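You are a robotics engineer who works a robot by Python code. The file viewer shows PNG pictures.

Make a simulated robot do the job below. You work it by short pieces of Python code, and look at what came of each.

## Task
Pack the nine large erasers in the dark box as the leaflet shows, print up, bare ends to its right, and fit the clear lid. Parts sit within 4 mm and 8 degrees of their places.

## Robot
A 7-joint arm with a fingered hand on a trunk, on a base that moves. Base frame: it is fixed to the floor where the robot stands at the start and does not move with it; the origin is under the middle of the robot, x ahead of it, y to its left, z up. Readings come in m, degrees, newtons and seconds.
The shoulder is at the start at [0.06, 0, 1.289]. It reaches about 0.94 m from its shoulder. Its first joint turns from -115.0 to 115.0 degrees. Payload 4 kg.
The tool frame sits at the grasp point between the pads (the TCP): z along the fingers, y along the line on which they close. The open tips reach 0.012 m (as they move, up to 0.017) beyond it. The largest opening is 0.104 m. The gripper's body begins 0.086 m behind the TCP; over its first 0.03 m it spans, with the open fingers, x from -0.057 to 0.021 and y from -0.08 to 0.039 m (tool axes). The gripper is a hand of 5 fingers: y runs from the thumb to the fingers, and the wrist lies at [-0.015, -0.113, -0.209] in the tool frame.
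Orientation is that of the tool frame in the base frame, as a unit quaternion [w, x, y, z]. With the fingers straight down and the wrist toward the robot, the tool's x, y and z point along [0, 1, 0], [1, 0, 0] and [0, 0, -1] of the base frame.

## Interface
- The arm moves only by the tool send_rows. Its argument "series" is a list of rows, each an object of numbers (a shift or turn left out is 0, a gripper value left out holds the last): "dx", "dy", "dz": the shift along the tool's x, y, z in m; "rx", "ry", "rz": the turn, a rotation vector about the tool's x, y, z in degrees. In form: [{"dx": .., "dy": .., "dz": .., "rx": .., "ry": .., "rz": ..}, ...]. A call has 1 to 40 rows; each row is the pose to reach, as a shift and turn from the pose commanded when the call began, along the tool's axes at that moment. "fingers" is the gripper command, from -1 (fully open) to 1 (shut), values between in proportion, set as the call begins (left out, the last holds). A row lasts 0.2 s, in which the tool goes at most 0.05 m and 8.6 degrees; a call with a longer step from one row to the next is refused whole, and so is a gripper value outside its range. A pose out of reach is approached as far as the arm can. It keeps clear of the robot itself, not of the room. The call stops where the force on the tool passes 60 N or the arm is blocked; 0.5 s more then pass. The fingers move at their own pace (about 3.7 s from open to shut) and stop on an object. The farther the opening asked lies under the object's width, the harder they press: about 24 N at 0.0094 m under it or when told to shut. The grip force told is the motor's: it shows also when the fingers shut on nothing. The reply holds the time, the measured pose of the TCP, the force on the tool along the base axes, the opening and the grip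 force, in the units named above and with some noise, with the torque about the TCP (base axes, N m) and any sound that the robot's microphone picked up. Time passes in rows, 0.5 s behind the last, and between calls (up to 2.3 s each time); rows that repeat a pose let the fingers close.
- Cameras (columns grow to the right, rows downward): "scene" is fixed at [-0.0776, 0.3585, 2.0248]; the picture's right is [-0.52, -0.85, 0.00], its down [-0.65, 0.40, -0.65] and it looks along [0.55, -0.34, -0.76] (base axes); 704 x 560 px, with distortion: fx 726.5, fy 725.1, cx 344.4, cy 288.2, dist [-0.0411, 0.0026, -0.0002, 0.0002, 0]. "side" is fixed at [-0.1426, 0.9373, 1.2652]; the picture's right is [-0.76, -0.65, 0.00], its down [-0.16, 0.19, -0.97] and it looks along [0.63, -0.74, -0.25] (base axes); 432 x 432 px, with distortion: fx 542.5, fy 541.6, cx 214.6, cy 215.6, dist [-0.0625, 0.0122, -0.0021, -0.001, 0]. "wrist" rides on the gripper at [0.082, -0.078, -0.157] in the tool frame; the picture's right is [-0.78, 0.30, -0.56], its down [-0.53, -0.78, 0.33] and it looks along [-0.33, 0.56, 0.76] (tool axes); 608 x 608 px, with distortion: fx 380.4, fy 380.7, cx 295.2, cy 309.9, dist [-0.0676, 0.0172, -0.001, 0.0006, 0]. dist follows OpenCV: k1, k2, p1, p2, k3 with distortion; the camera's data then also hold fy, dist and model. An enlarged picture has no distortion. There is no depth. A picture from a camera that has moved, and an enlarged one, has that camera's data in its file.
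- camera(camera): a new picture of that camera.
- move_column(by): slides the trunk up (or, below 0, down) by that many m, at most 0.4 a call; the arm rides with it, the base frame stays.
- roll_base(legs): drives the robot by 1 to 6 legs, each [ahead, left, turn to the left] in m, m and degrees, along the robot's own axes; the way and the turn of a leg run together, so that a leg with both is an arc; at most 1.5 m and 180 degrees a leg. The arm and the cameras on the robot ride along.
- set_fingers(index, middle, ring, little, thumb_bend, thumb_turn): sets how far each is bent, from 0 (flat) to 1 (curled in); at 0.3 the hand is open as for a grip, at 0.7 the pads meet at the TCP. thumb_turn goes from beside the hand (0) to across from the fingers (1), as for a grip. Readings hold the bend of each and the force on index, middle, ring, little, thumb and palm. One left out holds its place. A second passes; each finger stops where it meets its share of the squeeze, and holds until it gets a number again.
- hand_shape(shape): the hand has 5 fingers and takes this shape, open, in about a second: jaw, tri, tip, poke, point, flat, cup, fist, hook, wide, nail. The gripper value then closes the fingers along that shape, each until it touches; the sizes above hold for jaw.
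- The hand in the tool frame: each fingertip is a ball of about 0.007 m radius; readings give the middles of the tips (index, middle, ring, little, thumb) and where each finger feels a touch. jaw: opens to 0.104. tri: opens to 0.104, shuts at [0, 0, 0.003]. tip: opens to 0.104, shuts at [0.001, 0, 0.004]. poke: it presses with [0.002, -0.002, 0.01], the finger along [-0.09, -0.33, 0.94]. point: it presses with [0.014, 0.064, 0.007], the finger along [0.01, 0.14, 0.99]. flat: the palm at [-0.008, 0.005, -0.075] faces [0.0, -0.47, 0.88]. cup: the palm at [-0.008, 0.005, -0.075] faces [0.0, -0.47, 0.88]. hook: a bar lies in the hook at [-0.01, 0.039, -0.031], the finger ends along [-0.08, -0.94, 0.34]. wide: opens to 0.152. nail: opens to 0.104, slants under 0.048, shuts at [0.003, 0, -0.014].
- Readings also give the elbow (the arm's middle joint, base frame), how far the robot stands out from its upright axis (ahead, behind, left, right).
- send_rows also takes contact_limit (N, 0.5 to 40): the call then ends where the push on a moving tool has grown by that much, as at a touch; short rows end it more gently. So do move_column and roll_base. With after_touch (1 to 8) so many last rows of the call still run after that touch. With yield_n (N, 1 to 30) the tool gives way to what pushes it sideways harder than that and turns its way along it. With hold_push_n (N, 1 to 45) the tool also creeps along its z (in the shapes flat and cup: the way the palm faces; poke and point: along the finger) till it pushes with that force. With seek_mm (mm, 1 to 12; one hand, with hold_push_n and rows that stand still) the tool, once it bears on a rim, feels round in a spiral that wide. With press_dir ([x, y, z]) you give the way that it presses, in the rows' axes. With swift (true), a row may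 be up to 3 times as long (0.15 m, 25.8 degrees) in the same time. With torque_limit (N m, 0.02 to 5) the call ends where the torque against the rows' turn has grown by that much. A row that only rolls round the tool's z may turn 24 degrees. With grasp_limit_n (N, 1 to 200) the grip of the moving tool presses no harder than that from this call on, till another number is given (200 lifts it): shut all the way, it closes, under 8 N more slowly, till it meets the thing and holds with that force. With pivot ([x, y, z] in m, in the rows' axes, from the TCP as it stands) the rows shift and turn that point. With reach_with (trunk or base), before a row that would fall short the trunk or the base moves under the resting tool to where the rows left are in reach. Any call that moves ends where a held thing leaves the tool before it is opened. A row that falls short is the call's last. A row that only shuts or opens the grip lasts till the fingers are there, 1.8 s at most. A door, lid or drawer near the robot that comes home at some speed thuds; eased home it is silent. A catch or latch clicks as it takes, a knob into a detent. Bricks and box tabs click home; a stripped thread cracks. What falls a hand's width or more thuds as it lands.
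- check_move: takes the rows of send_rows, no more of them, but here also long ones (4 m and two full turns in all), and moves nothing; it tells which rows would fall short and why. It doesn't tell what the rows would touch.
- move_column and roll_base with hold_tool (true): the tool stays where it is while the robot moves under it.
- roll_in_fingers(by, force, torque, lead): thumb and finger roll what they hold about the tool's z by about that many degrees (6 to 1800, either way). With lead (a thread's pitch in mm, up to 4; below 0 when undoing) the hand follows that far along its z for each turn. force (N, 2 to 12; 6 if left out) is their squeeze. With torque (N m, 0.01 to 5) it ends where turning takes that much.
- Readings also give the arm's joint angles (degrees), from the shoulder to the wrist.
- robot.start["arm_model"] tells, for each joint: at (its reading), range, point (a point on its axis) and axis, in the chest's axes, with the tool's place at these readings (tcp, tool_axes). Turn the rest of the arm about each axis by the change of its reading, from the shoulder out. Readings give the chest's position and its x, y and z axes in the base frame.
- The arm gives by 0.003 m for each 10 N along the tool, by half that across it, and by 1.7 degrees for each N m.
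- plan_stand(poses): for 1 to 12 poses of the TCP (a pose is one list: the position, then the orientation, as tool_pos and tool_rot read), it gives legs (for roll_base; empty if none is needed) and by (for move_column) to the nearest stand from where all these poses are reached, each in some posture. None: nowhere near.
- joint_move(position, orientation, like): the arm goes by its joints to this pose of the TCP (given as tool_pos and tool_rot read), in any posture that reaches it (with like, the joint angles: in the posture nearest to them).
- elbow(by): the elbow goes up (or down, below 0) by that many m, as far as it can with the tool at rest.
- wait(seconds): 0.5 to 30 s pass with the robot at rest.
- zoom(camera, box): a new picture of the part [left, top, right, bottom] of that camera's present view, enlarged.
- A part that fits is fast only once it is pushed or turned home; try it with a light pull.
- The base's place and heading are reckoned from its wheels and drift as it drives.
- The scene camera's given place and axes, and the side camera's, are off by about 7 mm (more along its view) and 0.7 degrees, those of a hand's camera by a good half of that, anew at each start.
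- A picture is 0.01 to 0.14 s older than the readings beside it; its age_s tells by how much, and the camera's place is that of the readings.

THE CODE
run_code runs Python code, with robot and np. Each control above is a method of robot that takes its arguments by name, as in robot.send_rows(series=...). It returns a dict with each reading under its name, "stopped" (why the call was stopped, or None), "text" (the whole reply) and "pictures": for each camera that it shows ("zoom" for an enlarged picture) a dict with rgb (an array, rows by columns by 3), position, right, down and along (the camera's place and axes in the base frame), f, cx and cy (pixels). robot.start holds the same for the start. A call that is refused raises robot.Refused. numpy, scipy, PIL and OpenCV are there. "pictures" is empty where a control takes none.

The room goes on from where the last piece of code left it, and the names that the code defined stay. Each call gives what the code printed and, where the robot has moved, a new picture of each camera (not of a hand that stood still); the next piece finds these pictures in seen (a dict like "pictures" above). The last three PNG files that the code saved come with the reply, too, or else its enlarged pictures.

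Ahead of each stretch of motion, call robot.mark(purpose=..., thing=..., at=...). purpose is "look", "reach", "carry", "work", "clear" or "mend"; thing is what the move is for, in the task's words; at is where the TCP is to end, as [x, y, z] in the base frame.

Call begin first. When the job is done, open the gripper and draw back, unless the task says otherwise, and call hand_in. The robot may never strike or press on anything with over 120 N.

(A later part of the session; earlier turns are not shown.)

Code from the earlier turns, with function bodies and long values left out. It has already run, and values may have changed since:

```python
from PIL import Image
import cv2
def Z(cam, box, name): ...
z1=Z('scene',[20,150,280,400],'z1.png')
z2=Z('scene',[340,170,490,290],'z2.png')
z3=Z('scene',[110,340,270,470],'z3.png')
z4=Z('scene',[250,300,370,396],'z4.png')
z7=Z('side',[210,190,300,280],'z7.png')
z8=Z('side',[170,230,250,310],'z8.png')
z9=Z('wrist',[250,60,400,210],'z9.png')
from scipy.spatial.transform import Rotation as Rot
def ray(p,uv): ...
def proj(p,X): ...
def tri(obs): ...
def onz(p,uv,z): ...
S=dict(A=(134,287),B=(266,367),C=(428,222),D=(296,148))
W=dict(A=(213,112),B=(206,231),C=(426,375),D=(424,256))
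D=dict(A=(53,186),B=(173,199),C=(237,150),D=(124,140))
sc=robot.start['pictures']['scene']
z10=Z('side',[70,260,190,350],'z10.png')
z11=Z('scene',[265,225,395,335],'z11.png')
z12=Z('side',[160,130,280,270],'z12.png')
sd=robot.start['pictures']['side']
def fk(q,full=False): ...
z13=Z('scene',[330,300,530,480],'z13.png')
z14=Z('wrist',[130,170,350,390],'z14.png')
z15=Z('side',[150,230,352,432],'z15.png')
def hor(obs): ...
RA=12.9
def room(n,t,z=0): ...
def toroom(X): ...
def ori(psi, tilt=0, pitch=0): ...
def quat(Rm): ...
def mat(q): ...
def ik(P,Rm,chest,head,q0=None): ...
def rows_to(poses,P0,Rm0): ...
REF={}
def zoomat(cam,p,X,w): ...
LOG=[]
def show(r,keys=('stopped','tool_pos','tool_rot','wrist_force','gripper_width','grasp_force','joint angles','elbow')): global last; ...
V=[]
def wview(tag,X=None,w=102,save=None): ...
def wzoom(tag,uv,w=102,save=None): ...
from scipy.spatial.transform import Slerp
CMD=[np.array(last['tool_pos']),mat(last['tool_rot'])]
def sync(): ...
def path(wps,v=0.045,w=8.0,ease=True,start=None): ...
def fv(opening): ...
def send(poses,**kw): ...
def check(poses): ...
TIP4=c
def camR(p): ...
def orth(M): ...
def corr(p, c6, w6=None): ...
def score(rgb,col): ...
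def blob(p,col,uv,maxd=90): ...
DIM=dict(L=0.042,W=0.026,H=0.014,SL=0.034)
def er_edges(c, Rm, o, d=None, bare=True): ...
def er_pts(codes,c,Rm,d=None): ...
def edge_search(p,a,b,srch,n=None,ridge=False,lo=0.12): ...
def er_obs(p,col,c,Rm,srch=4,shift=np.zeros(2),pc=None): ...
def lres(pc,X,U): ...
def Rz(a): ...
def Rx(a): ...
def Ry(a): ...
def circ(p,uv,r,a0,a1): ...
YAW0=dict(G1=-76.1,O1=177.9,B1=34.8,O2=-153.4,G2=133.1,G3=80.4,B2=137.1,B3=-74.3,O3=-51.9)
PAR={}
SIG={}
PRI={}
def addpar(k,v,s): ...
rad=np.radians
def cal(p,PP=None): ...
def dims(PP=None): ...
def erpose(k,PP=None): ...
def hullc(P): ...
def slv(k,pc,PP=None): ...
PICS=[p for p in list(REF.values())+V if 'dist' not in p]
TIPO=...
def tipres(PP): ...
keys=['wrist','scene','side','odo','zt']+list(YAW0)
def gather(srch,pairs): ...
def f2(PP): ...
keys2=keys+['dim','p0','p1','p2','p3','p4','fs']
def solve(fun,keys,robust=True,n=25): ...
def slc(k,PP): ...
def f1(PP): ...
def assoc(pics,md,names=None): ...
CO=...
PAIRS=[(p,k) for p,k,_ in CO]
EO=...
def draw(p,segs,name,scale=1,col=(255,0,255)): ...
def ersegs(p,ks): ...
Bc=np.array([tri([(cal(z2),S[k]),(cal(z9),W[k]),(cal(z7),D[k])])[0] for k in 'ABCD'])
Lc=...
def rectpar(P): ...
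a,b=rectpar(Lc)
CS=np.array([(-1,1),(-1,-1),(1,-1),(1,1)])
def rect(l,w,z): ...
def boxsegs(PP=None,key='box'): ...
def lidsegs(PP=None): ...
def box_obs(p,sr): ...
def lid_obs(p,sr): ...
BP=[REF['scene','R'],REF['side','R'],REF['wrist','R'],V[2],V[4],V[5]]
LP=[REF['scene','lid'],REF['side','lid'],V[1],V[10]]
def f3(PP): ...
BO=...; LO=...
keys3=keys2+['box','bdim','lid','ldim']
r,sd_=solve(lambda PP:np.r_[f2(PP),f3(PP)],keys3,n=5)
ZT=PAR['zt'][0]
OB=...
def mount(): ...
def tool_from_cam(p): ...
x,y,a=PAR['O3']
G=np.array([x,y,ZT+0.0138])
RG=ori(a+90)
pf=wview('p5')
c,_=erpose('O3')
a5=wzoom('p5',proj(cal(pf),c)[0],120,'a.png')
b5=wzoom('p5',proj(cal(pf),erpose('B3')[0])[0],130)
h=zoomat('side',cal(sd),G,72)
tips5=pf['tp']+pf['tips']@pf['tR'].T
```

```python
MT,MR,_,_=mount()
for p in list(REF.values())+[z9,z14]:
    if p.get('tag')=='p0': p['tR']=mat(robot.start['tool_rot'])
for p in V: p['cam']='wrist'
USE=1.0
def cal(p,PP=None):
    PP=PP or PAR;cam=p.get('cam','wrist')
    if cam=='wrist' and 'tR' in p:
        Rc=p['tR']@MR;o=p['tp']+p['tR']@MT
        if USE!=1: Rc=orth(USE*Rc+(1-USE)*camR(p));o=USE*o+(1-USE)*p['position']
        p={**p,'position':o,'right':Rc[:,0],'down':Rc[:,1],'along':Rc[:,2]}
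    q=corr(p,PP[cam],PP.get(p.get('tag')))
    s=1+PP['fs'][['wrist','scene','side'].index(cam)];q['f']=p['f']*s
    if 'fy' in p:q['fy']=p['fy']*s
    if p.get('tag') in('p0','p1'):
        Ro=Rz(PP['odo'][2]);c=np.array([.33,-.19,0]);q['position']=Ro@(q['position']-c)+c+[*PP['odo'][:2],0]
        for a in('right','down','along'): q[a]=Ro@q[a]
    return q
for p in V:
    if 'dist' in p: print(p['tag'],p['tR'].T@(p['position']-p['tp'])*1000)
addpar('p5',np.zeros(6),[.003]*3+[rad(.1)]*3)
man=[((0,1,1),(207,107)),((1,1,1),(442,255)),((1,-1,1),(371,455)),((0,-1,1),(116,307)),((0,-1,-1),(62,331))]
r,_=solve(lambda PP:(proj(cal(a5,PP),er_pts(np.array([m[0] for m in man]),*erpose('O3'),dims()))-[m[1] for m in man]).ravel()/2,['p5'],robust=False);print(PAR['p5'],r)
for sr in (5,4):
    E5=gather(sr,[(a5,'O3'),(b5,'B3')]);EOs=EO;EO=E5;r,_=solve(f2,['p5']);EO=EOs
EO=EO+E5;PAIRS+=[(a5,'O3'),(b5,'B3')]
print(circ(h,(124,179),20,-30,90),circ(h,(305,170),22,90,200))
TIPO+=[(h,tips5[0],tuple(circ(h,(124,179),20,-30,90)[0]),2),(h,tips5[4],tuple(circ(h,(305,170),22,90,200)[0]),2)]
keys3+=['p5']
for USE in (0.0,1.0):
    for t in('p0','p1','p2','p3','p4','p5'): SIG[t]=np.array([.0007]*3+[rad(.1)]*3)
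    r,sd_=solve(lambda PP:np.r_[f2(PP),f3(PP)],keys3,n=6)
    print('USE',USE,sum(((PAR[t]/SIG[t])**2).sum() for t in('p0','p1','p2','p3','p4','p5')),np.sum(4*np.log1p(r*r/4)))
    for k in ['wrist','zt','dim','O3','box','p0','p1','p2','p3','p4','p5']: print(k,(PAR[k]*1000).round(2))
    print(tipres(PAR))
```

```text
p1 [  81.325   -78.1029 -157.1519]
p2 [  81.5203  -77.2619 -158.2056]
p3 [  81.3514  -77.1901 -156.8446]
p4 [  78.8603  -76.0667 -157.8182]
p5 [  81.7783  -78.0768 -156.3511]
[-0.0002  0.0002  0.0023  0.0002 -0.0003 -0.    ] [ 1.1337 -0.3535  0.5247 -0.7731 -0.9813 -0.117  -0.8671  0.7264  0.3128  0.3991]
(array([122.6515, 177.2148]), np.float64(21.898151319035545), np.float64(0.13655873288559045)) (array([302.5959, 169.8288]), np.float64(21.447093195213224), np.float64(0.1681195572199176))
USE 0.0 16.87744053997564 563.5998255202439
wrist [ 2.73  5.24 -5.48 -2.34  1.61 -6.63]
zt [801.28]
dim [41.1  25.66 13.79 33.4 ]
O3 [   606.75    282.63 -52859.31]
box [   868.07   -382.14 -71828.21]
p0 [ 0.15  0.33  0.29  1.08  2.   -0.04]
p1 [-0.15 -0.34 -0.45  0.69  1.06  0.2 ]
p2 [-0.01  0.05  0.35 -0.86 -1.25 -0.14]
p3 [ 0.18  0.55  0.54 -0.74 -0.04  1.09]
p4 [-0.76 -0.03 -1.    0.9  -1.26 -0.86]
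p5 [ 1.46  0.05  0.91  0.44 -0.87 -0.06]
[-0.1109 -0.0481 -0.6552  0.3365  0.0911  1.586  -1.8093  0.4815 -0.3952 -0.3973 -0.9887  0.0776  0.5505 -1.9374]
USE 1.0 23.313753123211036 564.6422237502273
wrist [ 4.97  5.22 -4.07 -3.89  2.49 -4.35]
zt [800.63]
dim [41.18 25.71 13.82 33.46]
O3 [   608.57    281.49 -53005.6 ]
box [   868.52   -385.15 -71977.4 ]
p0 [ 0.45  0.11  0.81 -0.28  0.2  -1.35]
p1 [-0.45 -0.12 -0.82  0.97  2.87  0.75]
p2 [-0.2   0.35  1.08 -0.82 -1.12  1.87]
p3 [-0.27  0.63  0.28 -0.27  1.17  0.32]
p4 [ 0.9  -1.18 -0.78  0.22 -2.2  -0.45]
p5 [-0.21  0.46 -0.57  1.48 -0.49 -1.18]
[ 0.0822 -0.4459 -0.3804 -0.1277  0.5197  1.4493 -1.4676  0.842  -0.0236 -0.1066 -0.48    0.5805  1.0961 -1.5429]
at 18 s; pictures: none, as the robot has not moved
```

```python
USE=0.5
def toolpose(p,PP=None):
    PP=PP or PAR;q=cal(p,PP);c6=PP['wrist']
    mR=MR@Rot.from_rotvec(c6[3:]).as_matrix();mt=MT+MR@c6[:3];Rt=camR(q)@mR.T
    return q['position']-Rt@mt,Rt
h4=REF['side','h4'];h5=REF['side','h5']
c4=[circ(h4,(161,242),12,-30,90),circ(h4,(262,238),12,90,200)];c5=[circ(h5,(124,179),20,-30,90),circ(h5,(305,170),22,90,200)];print(c4)
T_=TIP4['tips']
TIPO=[(TIP4,TIP4,T_[0],(291.8,130.5),3),(TIP4,TIP4,T_[1],(378.3,187.6),3),(TIP4,TIP4,T_[4],(207.8,505.1),5),
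      (h4,TIP4,T_[0],c4[0][0],1.2),(h4,TIP4,T_[4],c4[1][0],1.2),(h5,a5,T_[0],c5[0][0],1.5),(h5,a5,T_[4],c5[1][0],1.5)]
def tipres(PP):
    out=[]
    for p,pw,X,uv,s in TIPO:
        P,Rm=toolpose(pw,PP);out.append((proj(cal(p,PP),P+Rm@X)[0]-uv)/s)
    return np.concatenate(out)
r,sd_=solve(lambda PP:np.r_[f2(PP),f3(PP)],keys3,n=6)
for k in ['wrist','zt','dim','bdim','O3','box','p2','p3','p4','p5']: print(k,(PAR[k]*1000).round(2),(sd_[k]*1000).round(2))
print(tipres(PAR));ZT=PAR['zt'][0]
P,Rm=toolpose(a5);c,Re=erpose('O3');print(P,a5['tp'],CMD[0],Rm.T@(c-P),Rot.from_matrix(Rm@RG.T).as_rotvec(degrees=True))
```

```text
[(array([159.6762, 241.541 ]), np.float64(12.421034681568761), np.float64(0.233028892616937)), (array([262.3488, 236.6732]), np.float64(13.968249044553103), np.float64(0.061535151704985316))]
wrist [ 4.89  5.45 -3.42 -3.43  2.12 -5.15] [0.34 0.38 0.66 1.34 1.1  1.4 ]
zt [800.07] [0.63]
dim [41.17 25.7  13.82 33.45] [0.05 0.04 0.04 0.05]
bdim [132.41  84.29  18.     0.82] [0.22 0.16 0.07 0.12]
O3 [   609.02    281.3  -52965.17] [  0.61   0.51 112.49]
box [   869.47   -385.02 -71933.23] [ 1.14  0.95 98.35]
p2 [-0.05  0.22  0.74 -0.87 -1.3   0.81] [0.64 0.59 0.44 1.11 1.29 0.98]
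p3 [-0.13  0.5   0.46 -0.64  0.71  0.61] [0.56 0.5  0.49 1.1  1.26 0.95]
p4 [-0.15 -0.79 -1.04  0.77 -1.54 -0.66] [0.44 0.41 0.4  1.36 1.49 1.01]
p5 [ 0.4   0.12 -0.04  1.01 -0.83 -0.74] [0.46 0.42 0.44 1.3  1.52 1.06]
[ 0.3636 -0.7111 -0.0209 -0.2895  0.4678  1.2566 -0.0495  0.8812  0.2848  0.1618 -0.7373  1.0217  1.4957 -1.4646]
[0.6089 0.2818 0.8346] [0.609  0.2815 0.8351] [0.6077 0.2824 0.8369] [-0.0005 -0.0001  0.0276] [-0.0434  0.1364  0.038 ]
at 18 s; pictures: none, as the robot has not moved
```

```python
CMD[0],CMD[1]=P,Rm
G=np.array([*c[:2],ZT+0.0138]);RG=ori(PAR['O3'][2]+90)
r=send(path([(G,RG)],v=0.012))
r=send([(G,RG)]*2,fingers=1,grasp_limit_n=6)
print(r['text'])
pf=wview('p6');a6=wzoom('p6',(278,378),130,'a.png')
h=zoomat('side',cal(sd),G,72);h['cam']='side';h6=h;Image.fromarray(h['rgb']).resize((864,864),Image.BICUBIC).save('b.png')
```

```text
{'stopped': None, 'tool_pos': [0.609, 0.2815, 0.8149], 'tool_rot': [-0.001, 0.444, 0.896, -0.002], 'wrist_force': [1.1, -0.1, 1.1], 'gripper_width': 0.0427, 'grasp_force': 0.1, 'joint angles': [-22.1, 23.4, 42.0, 105.3, -61.5, 39.8, 76.8], 'elbow': [0.5013, -0.0969, 1.2105]}
  err mm [-0.0165  0.2002  1.0345] deg [-0.154   0.2048  0.2451] tips [[0.0089, 0.029, 0.004], [-0.0088, 0.0292, 0.0044], [-0.0004, -0.0302, 0.0029]] [0.0, 0.0, 0.1, 0.0, 0.0, 0.0]
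{'stopped': None, 'tool_pos': [0.609, 0.2815, 0.815], 'tool_rot': [-0.001, 0.444, 0.896, -0.002], 'wrist_force': [-0.3, -0.4, 0.2], 'gripper_width': 0.0213, 'grasp_force': 6.2, 'joint angles': [-22.1, 23.4, 42.0, 105.3, -61.6, 39.8, 76.9], 'elbow': [0.5013, -0.0969, 1.2105]}
  err mm [-0.0165  0.2002  1.1345] deg [-0.154   0.2048  0.2451] tips [[0.0087, 0.0183, 0.0042], [-0.0089, 0.0185, 0.0036], [0.0, -0.0191, 0.0028]] [3.0, 3.0, 0.0, 0.0, 5.8, 0.0]
t: 20.8
tool_pos: [0.609, 0.2815, 0.815]
tool_rot: [-0.001, 0.444, 0.896, -0.002]
wrist_force: [-0.3, -0.4, 0.2]
mean force: [0.0, 0.13, 0.16]
wrist_torque: [-0.05, 0.0, 0.01]
gripper_width: 0.0213
grasp_force: 6.2
shape: tri
bend: [0.61, 0.62, 0.99, 1.0, 0.62, 1.0]
finger forces: [3.0, 3.0, 0.0, 0.0, 5.8, 0.0]
fingertips: [[0.0087, 0.0183, 0.0042], [-0.0089, 0.0185, 0.0036], [-0.0249, -0.0069, -0.0626], [-0.0361, -0.0065, -0.0684], [0.0, -0.0191, 0.0028]]
touch: [[0.0086, 0.0126, 0.0042], [-0.0091, 0.0133, 0.0037], -, -, [0.0002, -0.0123, 0.0029]]
joint angles: [-22.1, 23.4, 42.0, 105.3, -61.6, 39.8, 76.9]
elbow: [0.5013, -0.0969, 1.2105]
joints allow a turn about the tool's z of: [140.0, -210.0]
trunk travel left (down, up): [-0.469, 0.521]
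robot x, y, heading: [0.3257, -0.1924, 13.1]
stands out: [0.439, 0.276, 0.433, 0.276]
chest position: [0.3283, -0.1893, 0.8878]
chest axes: [[0.9745, 0.2245, -0.0009], [-0.2245, 0.9745, -0.0016], [0.0006, 0.0017, 1.0]]
at 21 s; pictures: scene, wrist, side, a.png, b.png
```

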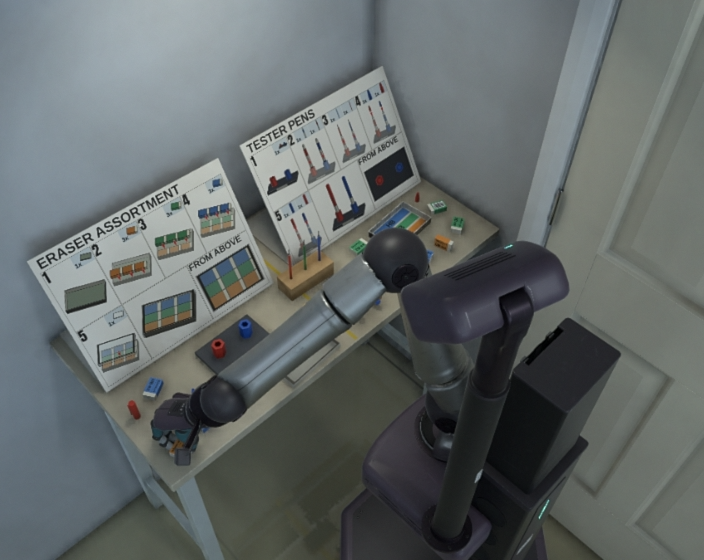

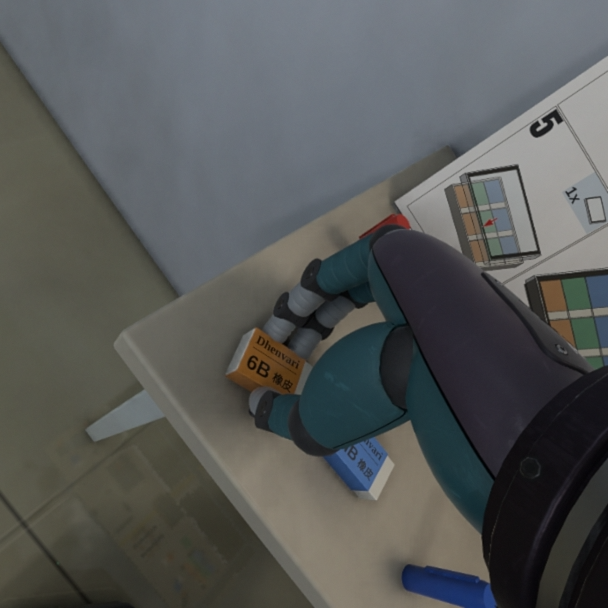

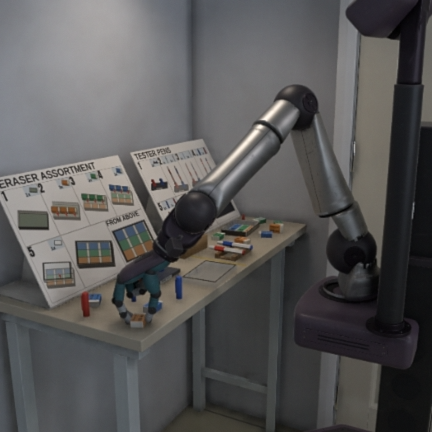

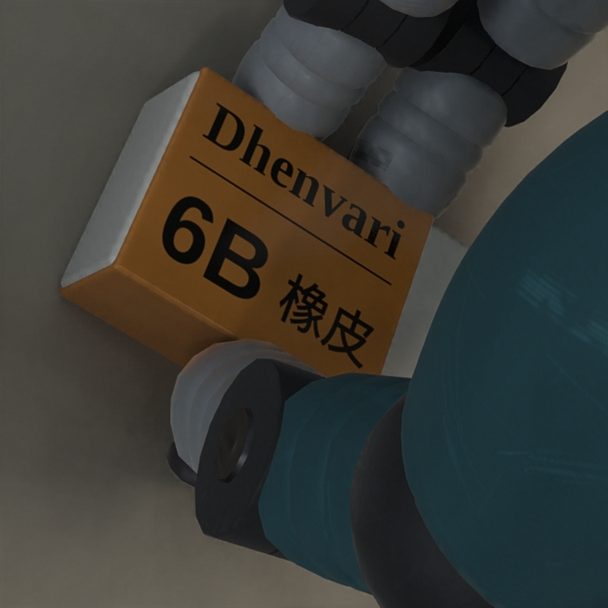

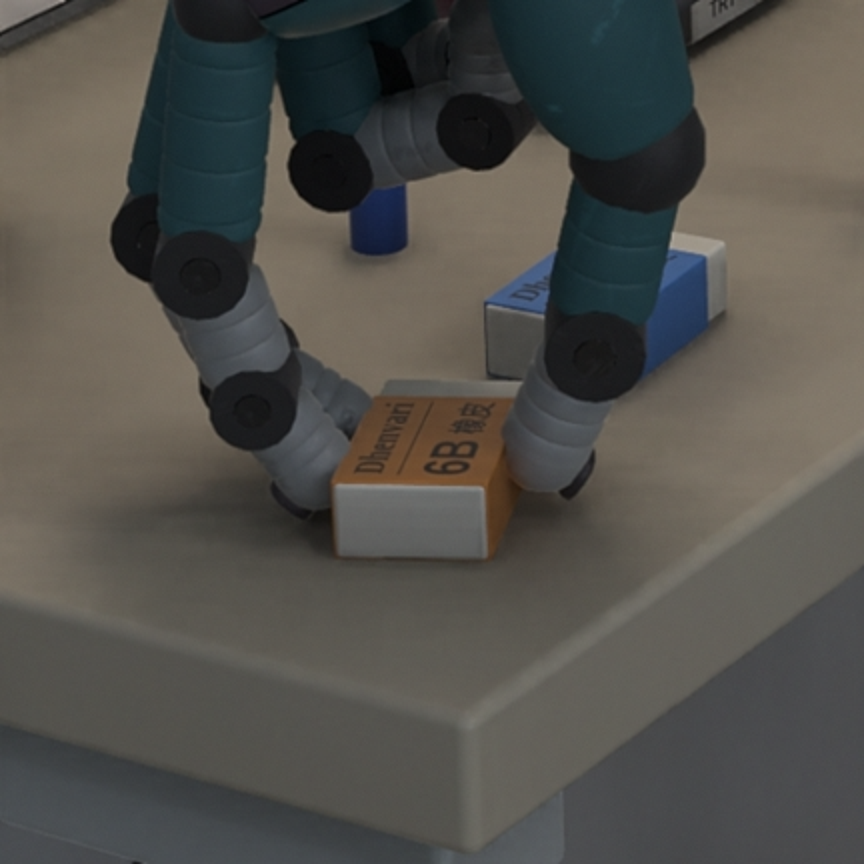

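```python
def flow(wps,rad_=0.04,start=None):
    pts=[start or tuple(CMD)]+[(np.array(P,float),Rm) for P,Rm in wps];out=[]
    def mix(a,b,f): return (a[0]+(b[0]-a[0])*f, a[1]@Rot.from_rotvec(Rot.from_matrix(a[1].T@b[1]).as_rotvec()*f).as_matrix())
    for i in range(1,len(pts)-1):
        a,b,c=pts[i-1:i+2]
        fa=min(0.5,rad_/max(np.linalg.norm(a[0]-b[0]),1e-6));fc=min(0.5,rad_/max(np.linalg.norm(c[0]-b[0]),1e-6))
        A=mix(b,a,fa);C=mix(b,c,fc)
        for u in np.linspace(0,1,7): out.append(mix(mix(A,b,u),mix(b,C,u),u))
    return out+[pts[-1]]
def path(wps,v=0.045,w=8.0,ease=True,start=None):
    pts=[start or tuple(CMD)]+[(np.array(P,float),Rm) for P,Rm in wps]
    s=[0]
    for (a,A),(b,B) in zip(pts,pts[1:]):
        s.append(s[-1]+max(np.linalg.norm(b-a)/v,np.degrees(Rot.from_matrix(A.T@B).magnitude())/w,1e-6))
    s=np.array(s);Ps=np.array([p for p,_ in pts]);sl=Slerp(s,Rot.from_matrix([r for _,r in pts]))
    n=max(1,int(np.ceil(s[-1]-1e-4)))
    while True:
        st=np.ones(n)
        if ease and n>=7: st[:2]=[0.3,0.65];st[-3:]=[0.75,0.5,0.25]
        elif ease and n>=3: st[0]=0.5;st[-1]=0.4
        if st.sum()>=s[-1]-1e-4: break
        n+=1
    u=np.minimum(np.cumsum(st)/st.sum()*s[-1],s[-1])
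    return [(np.array([np.interp(x,s,Ps[:,i]) for i in range(3)]),sl(x).as_matrix()) for x in u]
def toolcam(p):
    c6=PAR['wrist'];mR=MR@Rot.from_rotvec(c6[3:]).as_matrix();q={**p,'position':MT+MR@c6[:3],'right':mR[:,0],'down':mR[:,1],'along':mR[:,2],'f':p['f']*(1+PAR['fs'][0])};return q
def drawc(p,pc,segs,name,scale=1):
    im=cv2.resize(p['rgb'],None,fx=scale,fy=scale,interpolation=cv2.INTER_CUBIC);im=np.clip(im*1.5,0,255).astype(np.uint8)
    uv=(proj(pc,np.array(segs).reshape(-1,3)).reshape(-1,2,2)+0.5)*scale-0.5
    for a,b in uv: cv2.line(im,tuple(np.round(a*16).astype(int).tolist()),tuple(np.round(b*16).astype(int).tolist()),(255,0,255),1,cv2.LINE_AA,4)
    Image.fromarray(im).save(name)
def inhand(p,col,c0,Re0,name=None,srs=(20,10,5,4)):
    pc=toolcam(p);DIM.update(dims());addpar('ih',np.zeros(6),[.003]*3+[rad(5)]*3)
    def pose(PP): return c0+PP['ih'][:3],Rot.from_rotvec(PP['ih'][3:]).as_matrix()@Re0
    for sr in srs:
        C,U=er_obs(p,col,*pose(PAR),sr,pc=pc);m=C[:,0,0]<2 if sr>5 else np.ones(len(C),bool);C,U=C[m],U[m]
        r,sd_=solve(lambda PP:lres(pc,er_pts(C,*pose(PP)),U)/max(1,sr/4),['ih'])
    c,Re=pose(PAR);print('in hand mm',(c*1000).round(2),'rot',np.degrees(PAR['ih'][3:]).round(2),'n',len(r),'med',np.median(np.abs(r)).round(2),'sd',(sd_['ih'][:3]*1000).round(2),np.degrees(sd_['ih'][3:]).round(2))
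    if name: drawc(p,pc,er_pts(er_edges(c,Re,pc['position']),c,Re),name)
    return c,Re
RW=ori(90).T  # eraser axes in the tool frame for the pinch across its width
IH=inhand(a6,'O',np.array([0,0,0.007]),RW,'a.png')
def cell(col,row,z=0,du=0,dv=0):
    x,y,a=PAR['box'];return np.array([x,y,ZT+z])+Rz(a)@[col*0.043+du,row*0.027+dv,0]
BY=PAR['box'][2];T1=cell(1,-1,0.042,-0.002,0.002);RB=ori(BY+90)
robot.mark(purpose='carry',thing='orange eraser',at=list(map(float,cell(1,-1,0.027))))
ps=path(flow([(G+[0,0,0.08],RG),(room(0.69,-0.45,ZT+0.095),RB),(T1+[0,0,0.03],RB),(T1,RB)]));print(len(ps))
if check(ps):
    r=send(ps)
    pf=wview('p7');a7=wzoom('p7',(278,378),130);IH=inhand(a7,'O',*IH,'a.png')
    b7=wzoom('p7',proj(cal(pf),cell(0,0,0.01))[0],330);draw(b7,boxsegs(),'b.png',1.5)
```

```text
in hand mm [ 0.72 -0.82  7.38] rot [1.01 0.27 0.79] n 38 med 0.12 sd [0.17 0.17 0.32] [0.6  0.31 0.15]
22
check: every row is in reach
{'stopped': 'stopped in row 5: the held thing left the tool; the commanded pose is now the measured one', 'tool_pos': [0.6275, 0.2189, 0.895], 'tool_rot': [-0.002, 0.461, 0.888, -0.001], 'wrist_force': [0.6, 0.1, 0.2], 'gripper_width': 0.0025, 'grasp_force': 0.1, 'joint angles': [19.9, 23.7, 86.5, 107.4, -60.9, 53.6, 68.9], 'elbow': [0.525, -0.1957, 1.2088]}
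  err mm [0. 0. 0.] deg [0. 0. 0.] tips [[0.0092, 0.0081, 0.0043], [-0.0086, 0.0079, 0.004], [-0.0001, -0.009, 0.0034]] [0.0, 0.1, 0.1, 0.0, 0.1, 0.0]
Traceback (most recent call last):
  File "code27", line 51, in <module>
    pf=wview('p7');a7=wzoom('p7',(278,378),130);IH=inhand(a7,'O',*IH,'a.png')
                                                   ~~~~~~^^^^^^^^^^^^^^^^^^^^
  File "code27", line 38, in inhand
    r,sd_=solve(lambda PP:lres(pc,er_pts(C,*pose(PP)),U)/max(1,sr/4),['ih'])
          ~~~~~^^^^^^^^^^^^^^^^^^^^^^^^^^^^^^^^^^^^^^^^^^^^^^^^^^^^^^^^^^^^^
  File "code21", line 18, in solve
    if np.abs(J@dx).max()<0.05: break
       ~~~~~~~~~~~~~~~~^^
ValueError: zero-size array to reduction operation maximum which has no identity
at 23 s; pictures: scene, wrist, side, a.png
```

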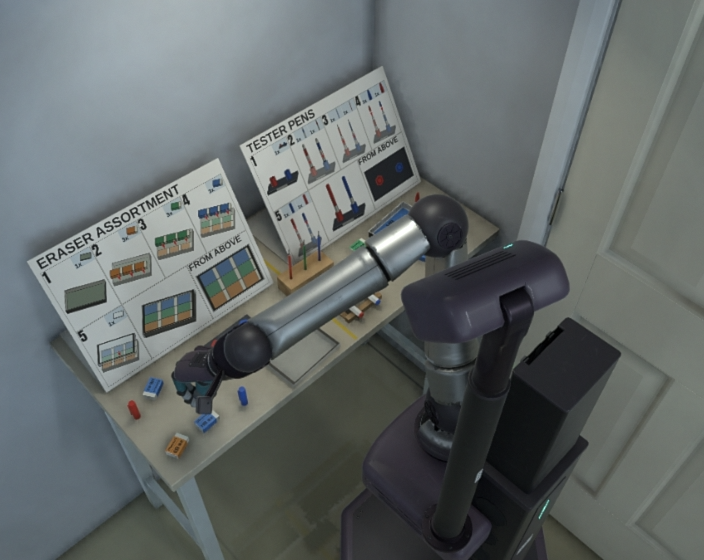

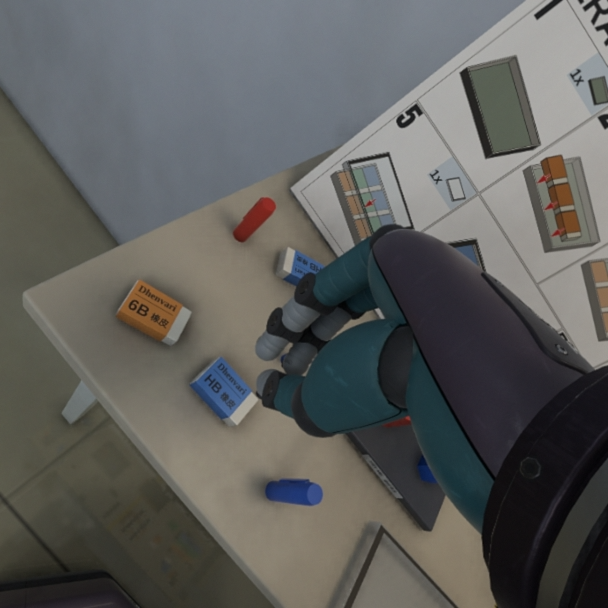

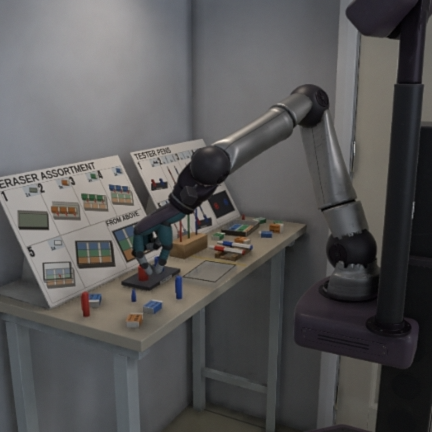

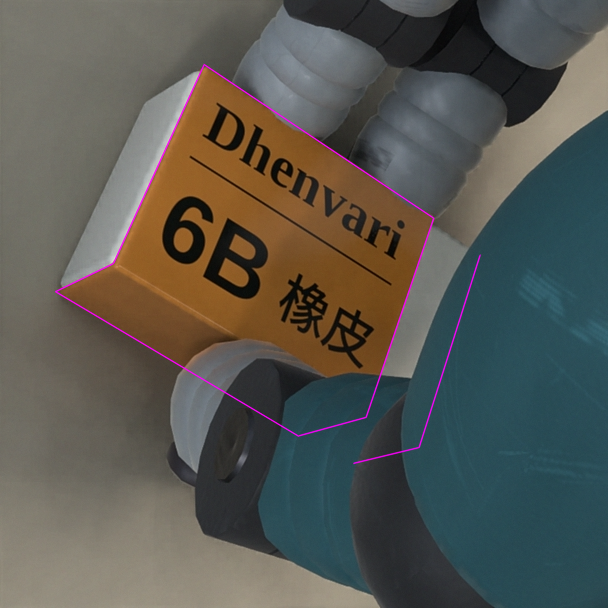

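```python
print(LOG[-1]['text'])
addpar('p7',np.zeros(6),[.0007]*3+[rad(.1)]*3)
def fz(cam,X,w=None):
    h=zoomat(cam,cal(sc if cam=='scene' else sd),X,w or (118 if cam=='scene' else 72));h['cam']=cam;return h
def locate(k,pics,tags=(),others=(),name=None,md=200,coarse=True):
    # refit eraser k on the table from pictures; tags: wrist poses left free
    global EO
    PRI[k]=PAR[k].copy()
    if coarse:
        co=[]
        for p in pics:
            for kk in (k,)+tuple(others):
                uv,A=slv(kk,cal(p));H_,W_=p['rgb'].shape[:2]
                if not(0<uv[0]<W_ and 0<uv[1]<H_): continue
                b=blob(p,kk[0],uv,md if kk==k else 50)
                if b is None: continue
                ub,Ab=hullc(b)
                if 0.8<Ab/A<1.25: co.append((p,kk,ub))
        if co: solve(lambda PP:np.concatenate([(proj(cal(p,PP),slc(kk,PP))[0]-ub)/3 for p,kk,ub in co]),[k]+list(tags),robust=False)
    for sr in (14,8,5,3):
        eo=gather(sr,[(p,kk) for p in pics for kk in (k,)+tuple(others)])
        r,sd_=solve(lambda PP:np.concatenate([lres(cal(p,PP),er_pts(C,*erpose(kk,PP),dims()),U) for p,kk,C,U in eo])/max(0.8,sr/4),[k]+list(tags))
    print(k,PAR[k],'n',[(p.get('cam','wrist'),kk,len(C)) for p,kk,C,U in eo],'med',np.median(np.abs(r)).round(2),[(PAR[t]*1000).round(1) for t in tags])
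    if name: drawc(pics[0],cal(pics[0]),ersegs(pics[0],[k]),name)
    return eo
PAR['O3old']=PAR['O3'].copy()
x,y,_=PAR['O3'];a=wzoom('p7',(155,312),102);b=wzoom('p7',(222,388),102);s1=fz('scene',(x,y-0.03,0.81));s2=fz('side',(x,y-0.03,0.81))
eo=locate('O3',[a,b,s1,s2],['p7'],['B3'],'a.png');print(PAR['O3']-PAR['O3old'])
```

```text
t: 23.0
tool_pos: [0.6275, 0.2189, 0.895]
tool_rot: [-0.002, 0.461, 0.888, -0.001]
wrist_force: [0.6, 0.1, 0.2]
wrist_torque: [0.01, 0.01, -0.02]
gripper_width: 0.0025
grasp_force: 0.1
shape: tri
bend: [0.69, 0.69, 0.95, 0.96, 0.69, 1.0]
finger forces: [0.0, 0.1, 0.1, 0.0, 0.1, 0.0]
fingertips: [[0.0092, 0.0081, 0.0043], [-0.0086, 0.0079, 0.004], [-0.0254, -0.0066, -0.0552], [-0.0358, -0.0092, -0.0618], [-0.0001, -0.009, 0.0034]]
joint angles: [19.9, 23.7, 86.5, 107.4, -60.9, 53.6, 68.9]
elbow: [0.525, -0.1957, 1.2088]
joints allow a turn about the tool's z of: [130.0, -170.0]
trunk travel left (down, up): [-0.469, 0.521]
robot x, y, heading: [0.3257, -0.1924, 13.1]
stands out: [0.436, 0.276, 0.368, 0.276]
chest position: [0.3273, -0.1897, 0.8877]
chest axes: [[0.9744, 0.2246, -0.001], [-0.2246, 0.9744, -0.0012], [0.0007, 0.0014, 1.0]]
stopped in row 5: the held thing left the tool; the commanded pose is now the measured one
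O3 [  0.6153   0.2867 -53.0225] n [('wrist', 'O3', 62), ('wrist', 'B3', 63), ('scene', 'O3', 49), ('scene', 'B3', 43), ('side', 'O3', 36), ('side', 'B3', 37)] med 0.31 [array([-0.2,  0.6,  0. ,  0.2, -1. ,  0.8])]
[ 0.0062  0.0054 -0.0573]
at 23 s; pictures: a.png
```

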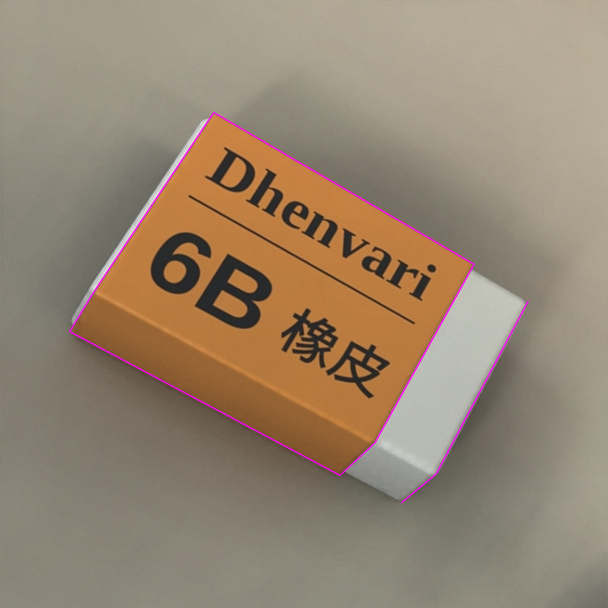

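```python
CMD[0],CMD[1]=toolpose(a)
x,y,yw=PAR['O3'];G=np.array([x,y,ZT+0.0123]);RG=ori(yw+90,0,2.2)
robot.mark(purpose='mend',thing='orange eraser',at=list(map(float,G)))
r=send(path(flow([(G+[0,0,0.06],RG),(G+[0,0,0.016],RG)],0.03),v=0.025),fingers=fv(0.040))
def newtag():
    t='p%d'%len(LOG)+'x';addpar(t,np.zeros(6),[.0008]*3+[rad(.12)]*3);return t
t=newtag();pf=wview(t);a=wzoom(t,proj(cal(pf),erpose('O3')[0])[0],125);b=wzoom(t,proj(cal(pf),erpose('B3')[0])[0],130)
def relocate(pics,names,tag,name=None,srs=(20,10,5,3)):
    for sr in srs:
        eo=gather(sr,[(p,kk) for p in pics for kk in names])
        r,sd_=solve(lambda PP:np.concatenate([lres(cal(p,PP),er_pts(C,*erpose(kk,PP),dims()),U) for p,kk,C,U in eo])/max(0.8,sr/4),[tag])
    print('n',[(kk,len(C)) for p,kk,C,U in eo],'med',np.median(np.abs(r)).round(2),(PAR[tag]*1000).round(1))
    if name: drawc(pics[0],cal(pics[0]),ersegs(pics[0],names),name)
    P,Rm=toolpose(pics[0]);print('tool by sight',P,'cmd',CMD[0]);return P,Rm
P,Rm=relocate([a,b],['O3','B3'],t,'a.png')
```

```text
{'stopped': None, 'tool_pos': [0.6152, 0.2872, 0.8282], 'tool_rot': [0.006, 0.447, 0.894, 0.016], 'wrist_force': [0.2, -0.2, -0.4], 'gripper_width': 0.038, 'grasp_force': 0.1, 'joint angles': [-5.6, 33.5, 67.3, 104.7, -77.8, 52.7, 84.4], 'elbow': [0.5694, -0.114, 1.1844]}
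  err mm [-0.0536  0.4699 -0.1655] deg [ 0.0126  0.3245 -0.1037] tips [[0.0087, 0.0275, 0.0045], [-0.0096, 0.0263, 0.004], [-0.0003, -0.0276, 0.0031]] [0.0, 0.0, 0.1, 0.0, 0.0, 0.1]
n [('O3', 57), ('B3', 49)] med 0.26 [ 0.2  0.1 -0.4  0.5 -0.7  0.7]
tool by sight [0.6148 0.2867 0.8281] cmd [0.6153 0.2867 0.8284]
at 25 s; pictures: scene, wrist, side, a.png
```

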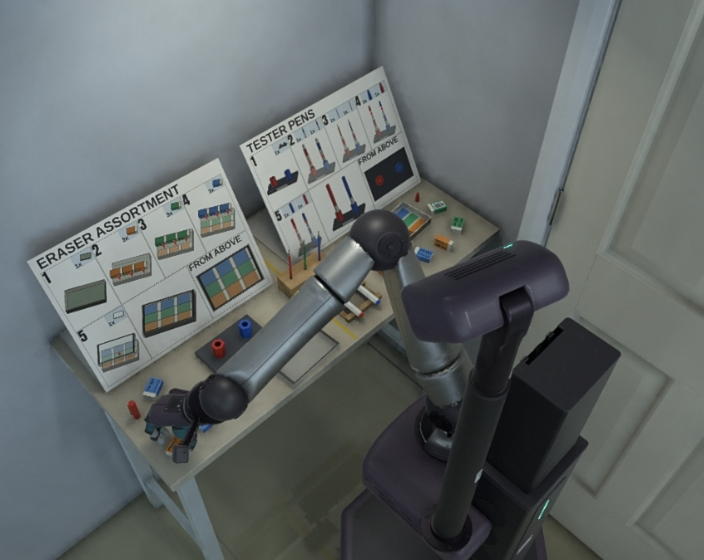

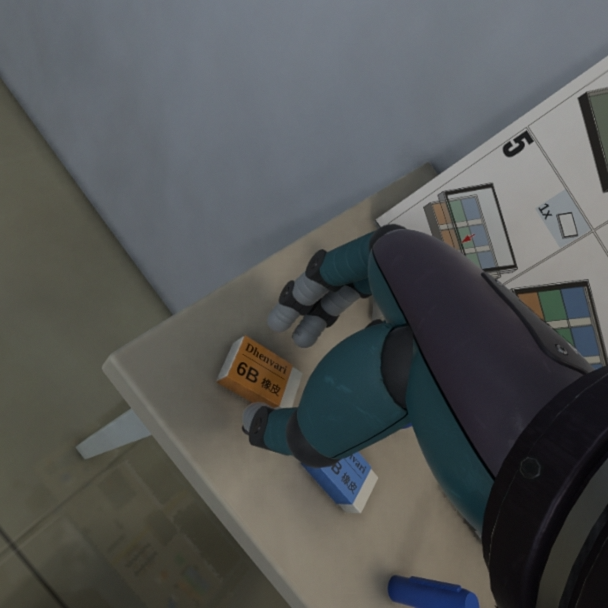

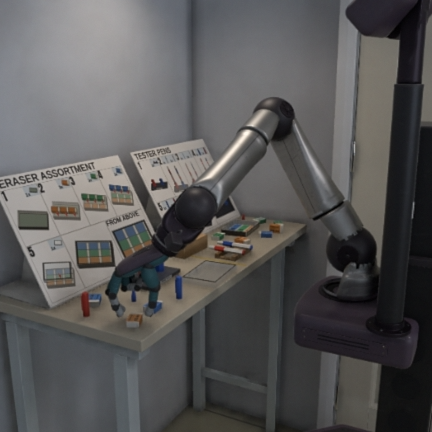

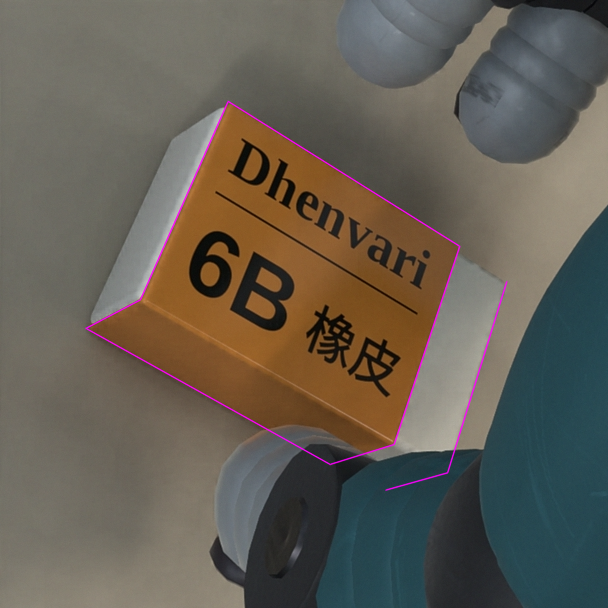

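```python
CMD[0],CMD[1]=P,Rm
r=send(path([(G,RG)],v=0.009))
r=send([(G,RG)],fingers=1,grasp_limit_n=5);print(r.get('touch'),r['t'])
t=newtag();a=wzoom(t,(278,378),130);IH=inhand(a,'O',np.array([0,-0.0005,0.0055]),ori(90,0,2.2).T)
h=fz('side',G);Image.fromarray(h['rgb']).resize((864,864),Image.BICUBIC).save('b.png')
robot.mark(purpose='carry',thing='orange eraser',at=list(map(float,cell(1,-1,0.027))))
r=send(path([(G+[0,0,0.016],RG)],v=0.008));print(r.get('touch'),r['t'])
h=fz('side',G);Image.fromarray(h['rgb']).resize((864,864),Image.BICUBIC).save('c.png')
t=newtag();a=wzoom(t,(278,378),130);IH=inhand(a,'O',*IH,'a.png')
```

```text
{'stopped': None, 'tool_pos': [0.6158, 0.2862, 0.8124], 'tool_rot': [0.01, 0.447, 0.894, 0.015], 'wrist_force': [0.4, 0.5, 2.1], 'gripper_width': 0.0383, 'grasp_force': 0.1, 'joint angles': [-7.2, 34.5, 65.1, 105.7, -80.2, 51.9, 86.8], 'elbow': [0.5744, -0.1068, 1.1761]}
  err mm [ 0.5464 -0.5301  0.0345] deg [-0.2946 -0.0345 -0.1126] tips [[0.0087, 0.0275, 0.0045], [-0.0096, 0.0263, 0.004], [-0.0003, -0.027, 0.0023]] [0.1, 0.0, 0.0, 0.1, 2.6, 0.1]
{'stopped': None, 'tool_pos': [0.6156, 0.2865, 0.8124], 'tool_rot': [0.009, 0.447, 0.894, 0.016], 'wrist_force': [-0.9, 0.0, 3.4], 'gripper_width': 0.0201, 'grasp_force': 5.1, 'joint angles': [-7.2, 34.5, 65.1, 105.7, -80.2, 51.9, 86.7], 'elbow': [0.5744, -0.1068, 1.1761]}
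  err mm [ 0.3464 -0.2301  0.0345] deg [-0.1409  0.0169 -0.1096] tips [[0.0092, 0.0165, 0.0046], [-0.0088, 0.0168, 0.0048], [0.0002, -0.0211, 0.0027]] [3.2, 1.7, 0.0, 0.1, 7.2, 0.0]
[[0.0079, 0.0105, 0.0036], [-0.0093, 0.0103, 0.0029], None, None, [0.0006, -0.0182, 0.0061]] 27.8
in hand mm [ 0.4  -2.77  5.64] rot [ 0.17  0.61 -1.89] n 39 med 0.13 sd [0.17 0.18 0.32] [0.51 0.3  0.13]
{'stopped': None, 'tool_pos': [0.6167, 0.2868, 0.8287], 'tool_rot': [0.011, 0.447, 0.894, 0.016], 'wrist_force': [0.4, -0.6, -0.1], 'gripper_width': 0.0199, 'grasp_force': 5.0, 'joint angles': [-6.0, 33.0, 66.6, 104.6, -77.4, 52.6, 83.9], 'elbow': [0.5675, -0.1142, 1.183]}
  err mm [1.4464 0.0699 0.3345] deg [-0.2432 -0.1883 -0.1135] tips [[0.0092, 0.0165, 0.0046], [-0.0088, 0.0168, 0.0048], [0.0002, -0.0211, 0.0027]] [3.1, 2.0, 0.1, 0.0, 5.2, 0.0]
[[0.0078, 0.0118, 0.0041], [-0.0094, 0.011, 0.0031], None, None, [-0.0006, -0.015, 0.0022]] 28.7
in hand mm [ 0.28 -2.61  5.85] rot [ 0.31 -1.51  0.08] n 40 med 0.14 sd [0.16 0.17 0.31] [0.54 0.3  0.14]
at 29 s; pictures: scene, wrist, side, b.png, c.png, a.png
```

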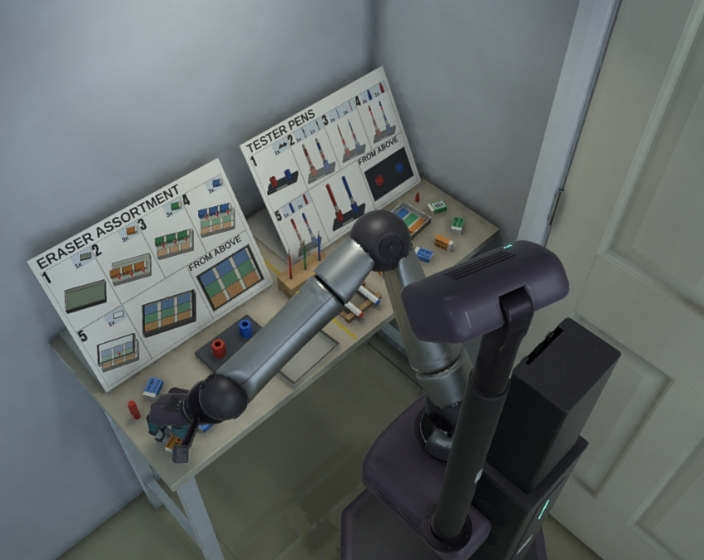

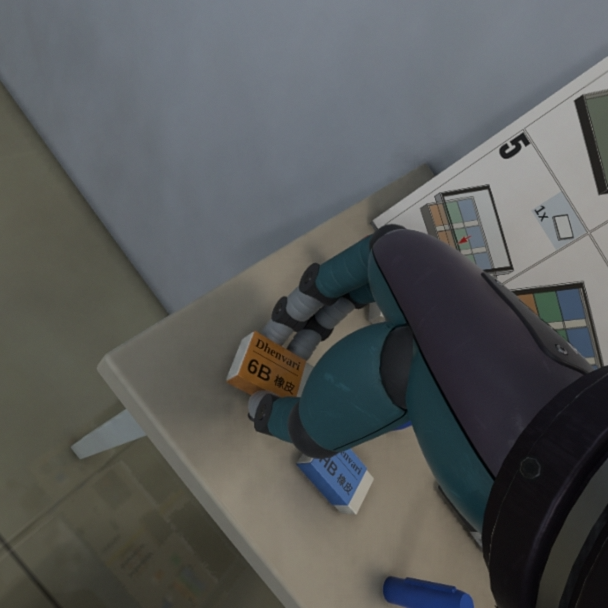

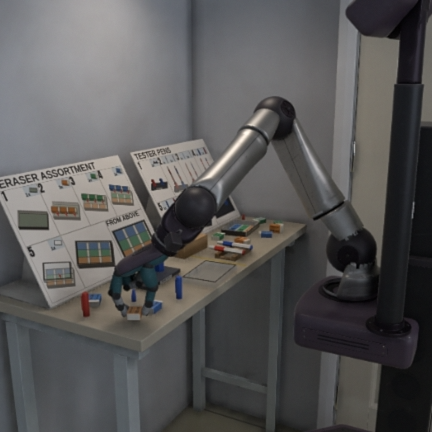

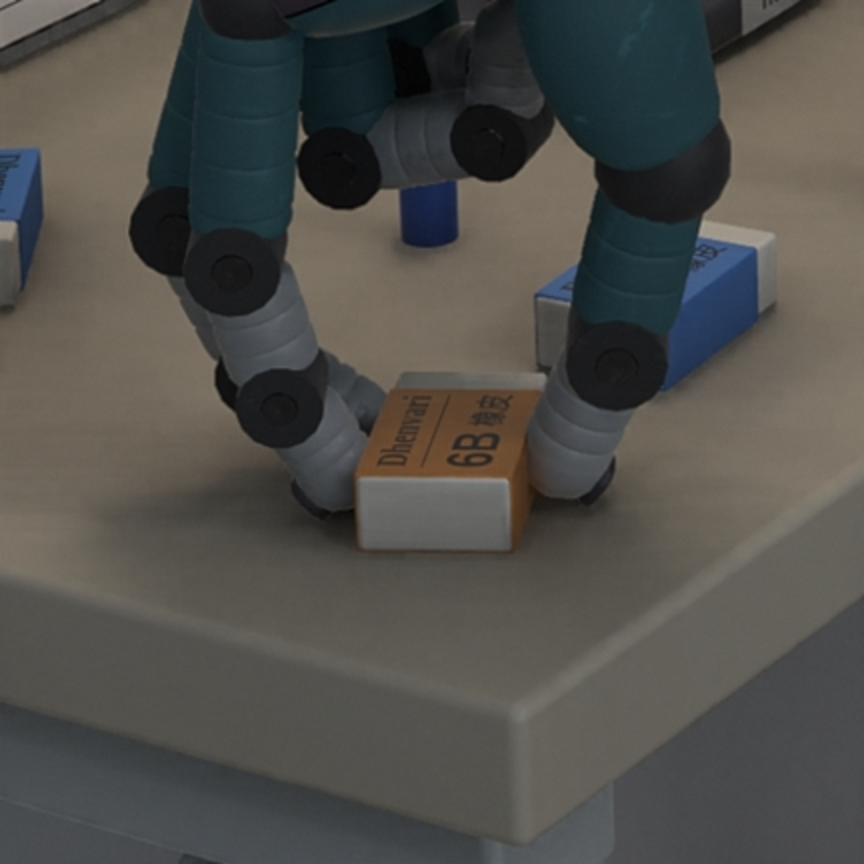

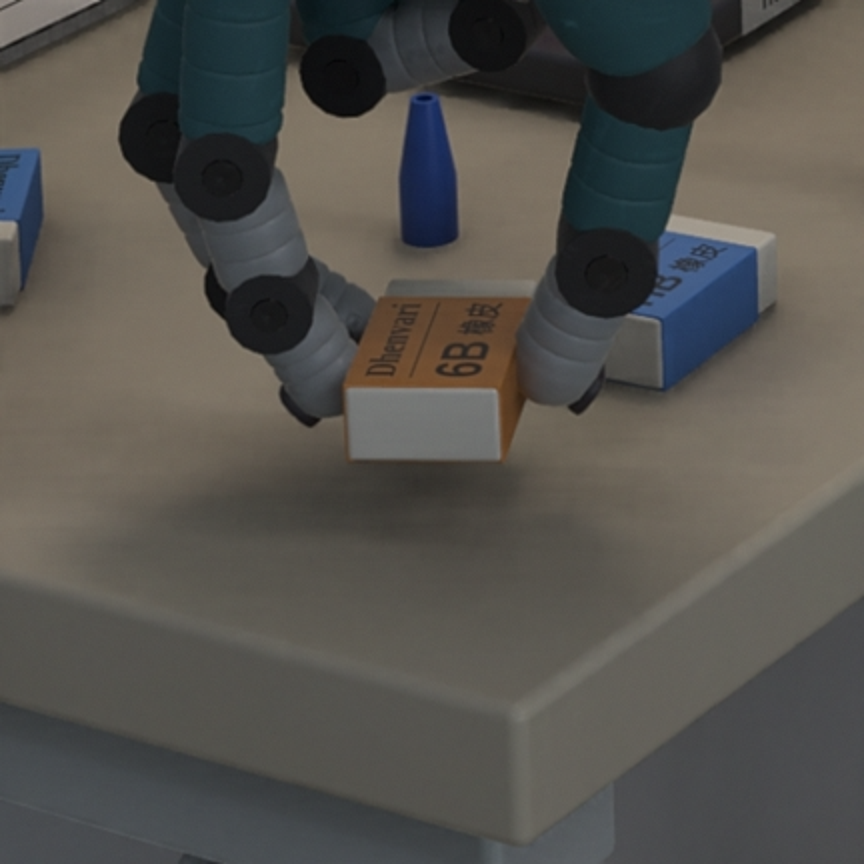

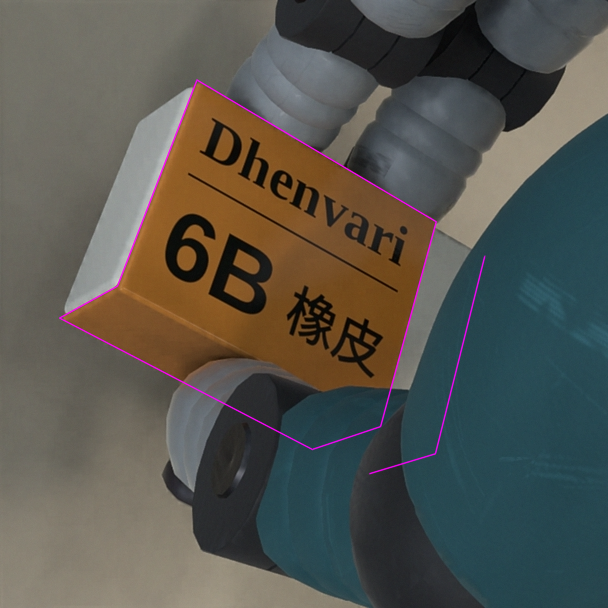

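```python
r=robot.wait(seconds=2);show(r);print(r.get('touch'),r['fingertips'],r['finger forces'],r.get('mean force'))
t=newtag();a=wzoom(t,(278,378),130);IH=inhand(a,'O',*IH,'a.png')
```

```text
{'stopped': None, 'tool_pos': [0.6168, 0.287, 0.8288], 'tool_rot': [0.011, 0.447, 0.894, 0.016], 'wrist_force': [0.3, -1.2, -1.0], 'gripper_width': 0.0199, 'grasp_force': 5.0, 'joint angles': [-6.0, 33.0, 66.6, 104.5, -77.4, 52.6, 83.9], 'elbow': [0.5675, -0.1142, 1.183]}
[[0.008, 0.0113, 0.0042], [-0.0088, 0.0114, 0.0033], None, None, [0.0, -0.0153, 0.0028]] [[0.0092, 0.0165, 0.0046], [-0.0088, 0.0168, 0.0048], [-0.0254, -0.0057, -0.0646], [-0.0358, -0.0061, -0.0695], [0.0002, -0.0211, 0.0027]] [3.3, 2.1, 0.1, 0.1, 5.2, 0.0] [-0.03, -0.04, -0.12]
in hand mm [ 0.28 -2.61  5.86] rot [-0.01  0.    0.  ] n 40 med 0.13 sd [0.16 0.17 0.31] [0.54 0.3  0.14]
at 31 s; pictures: scene, wrist, side, a.png
```

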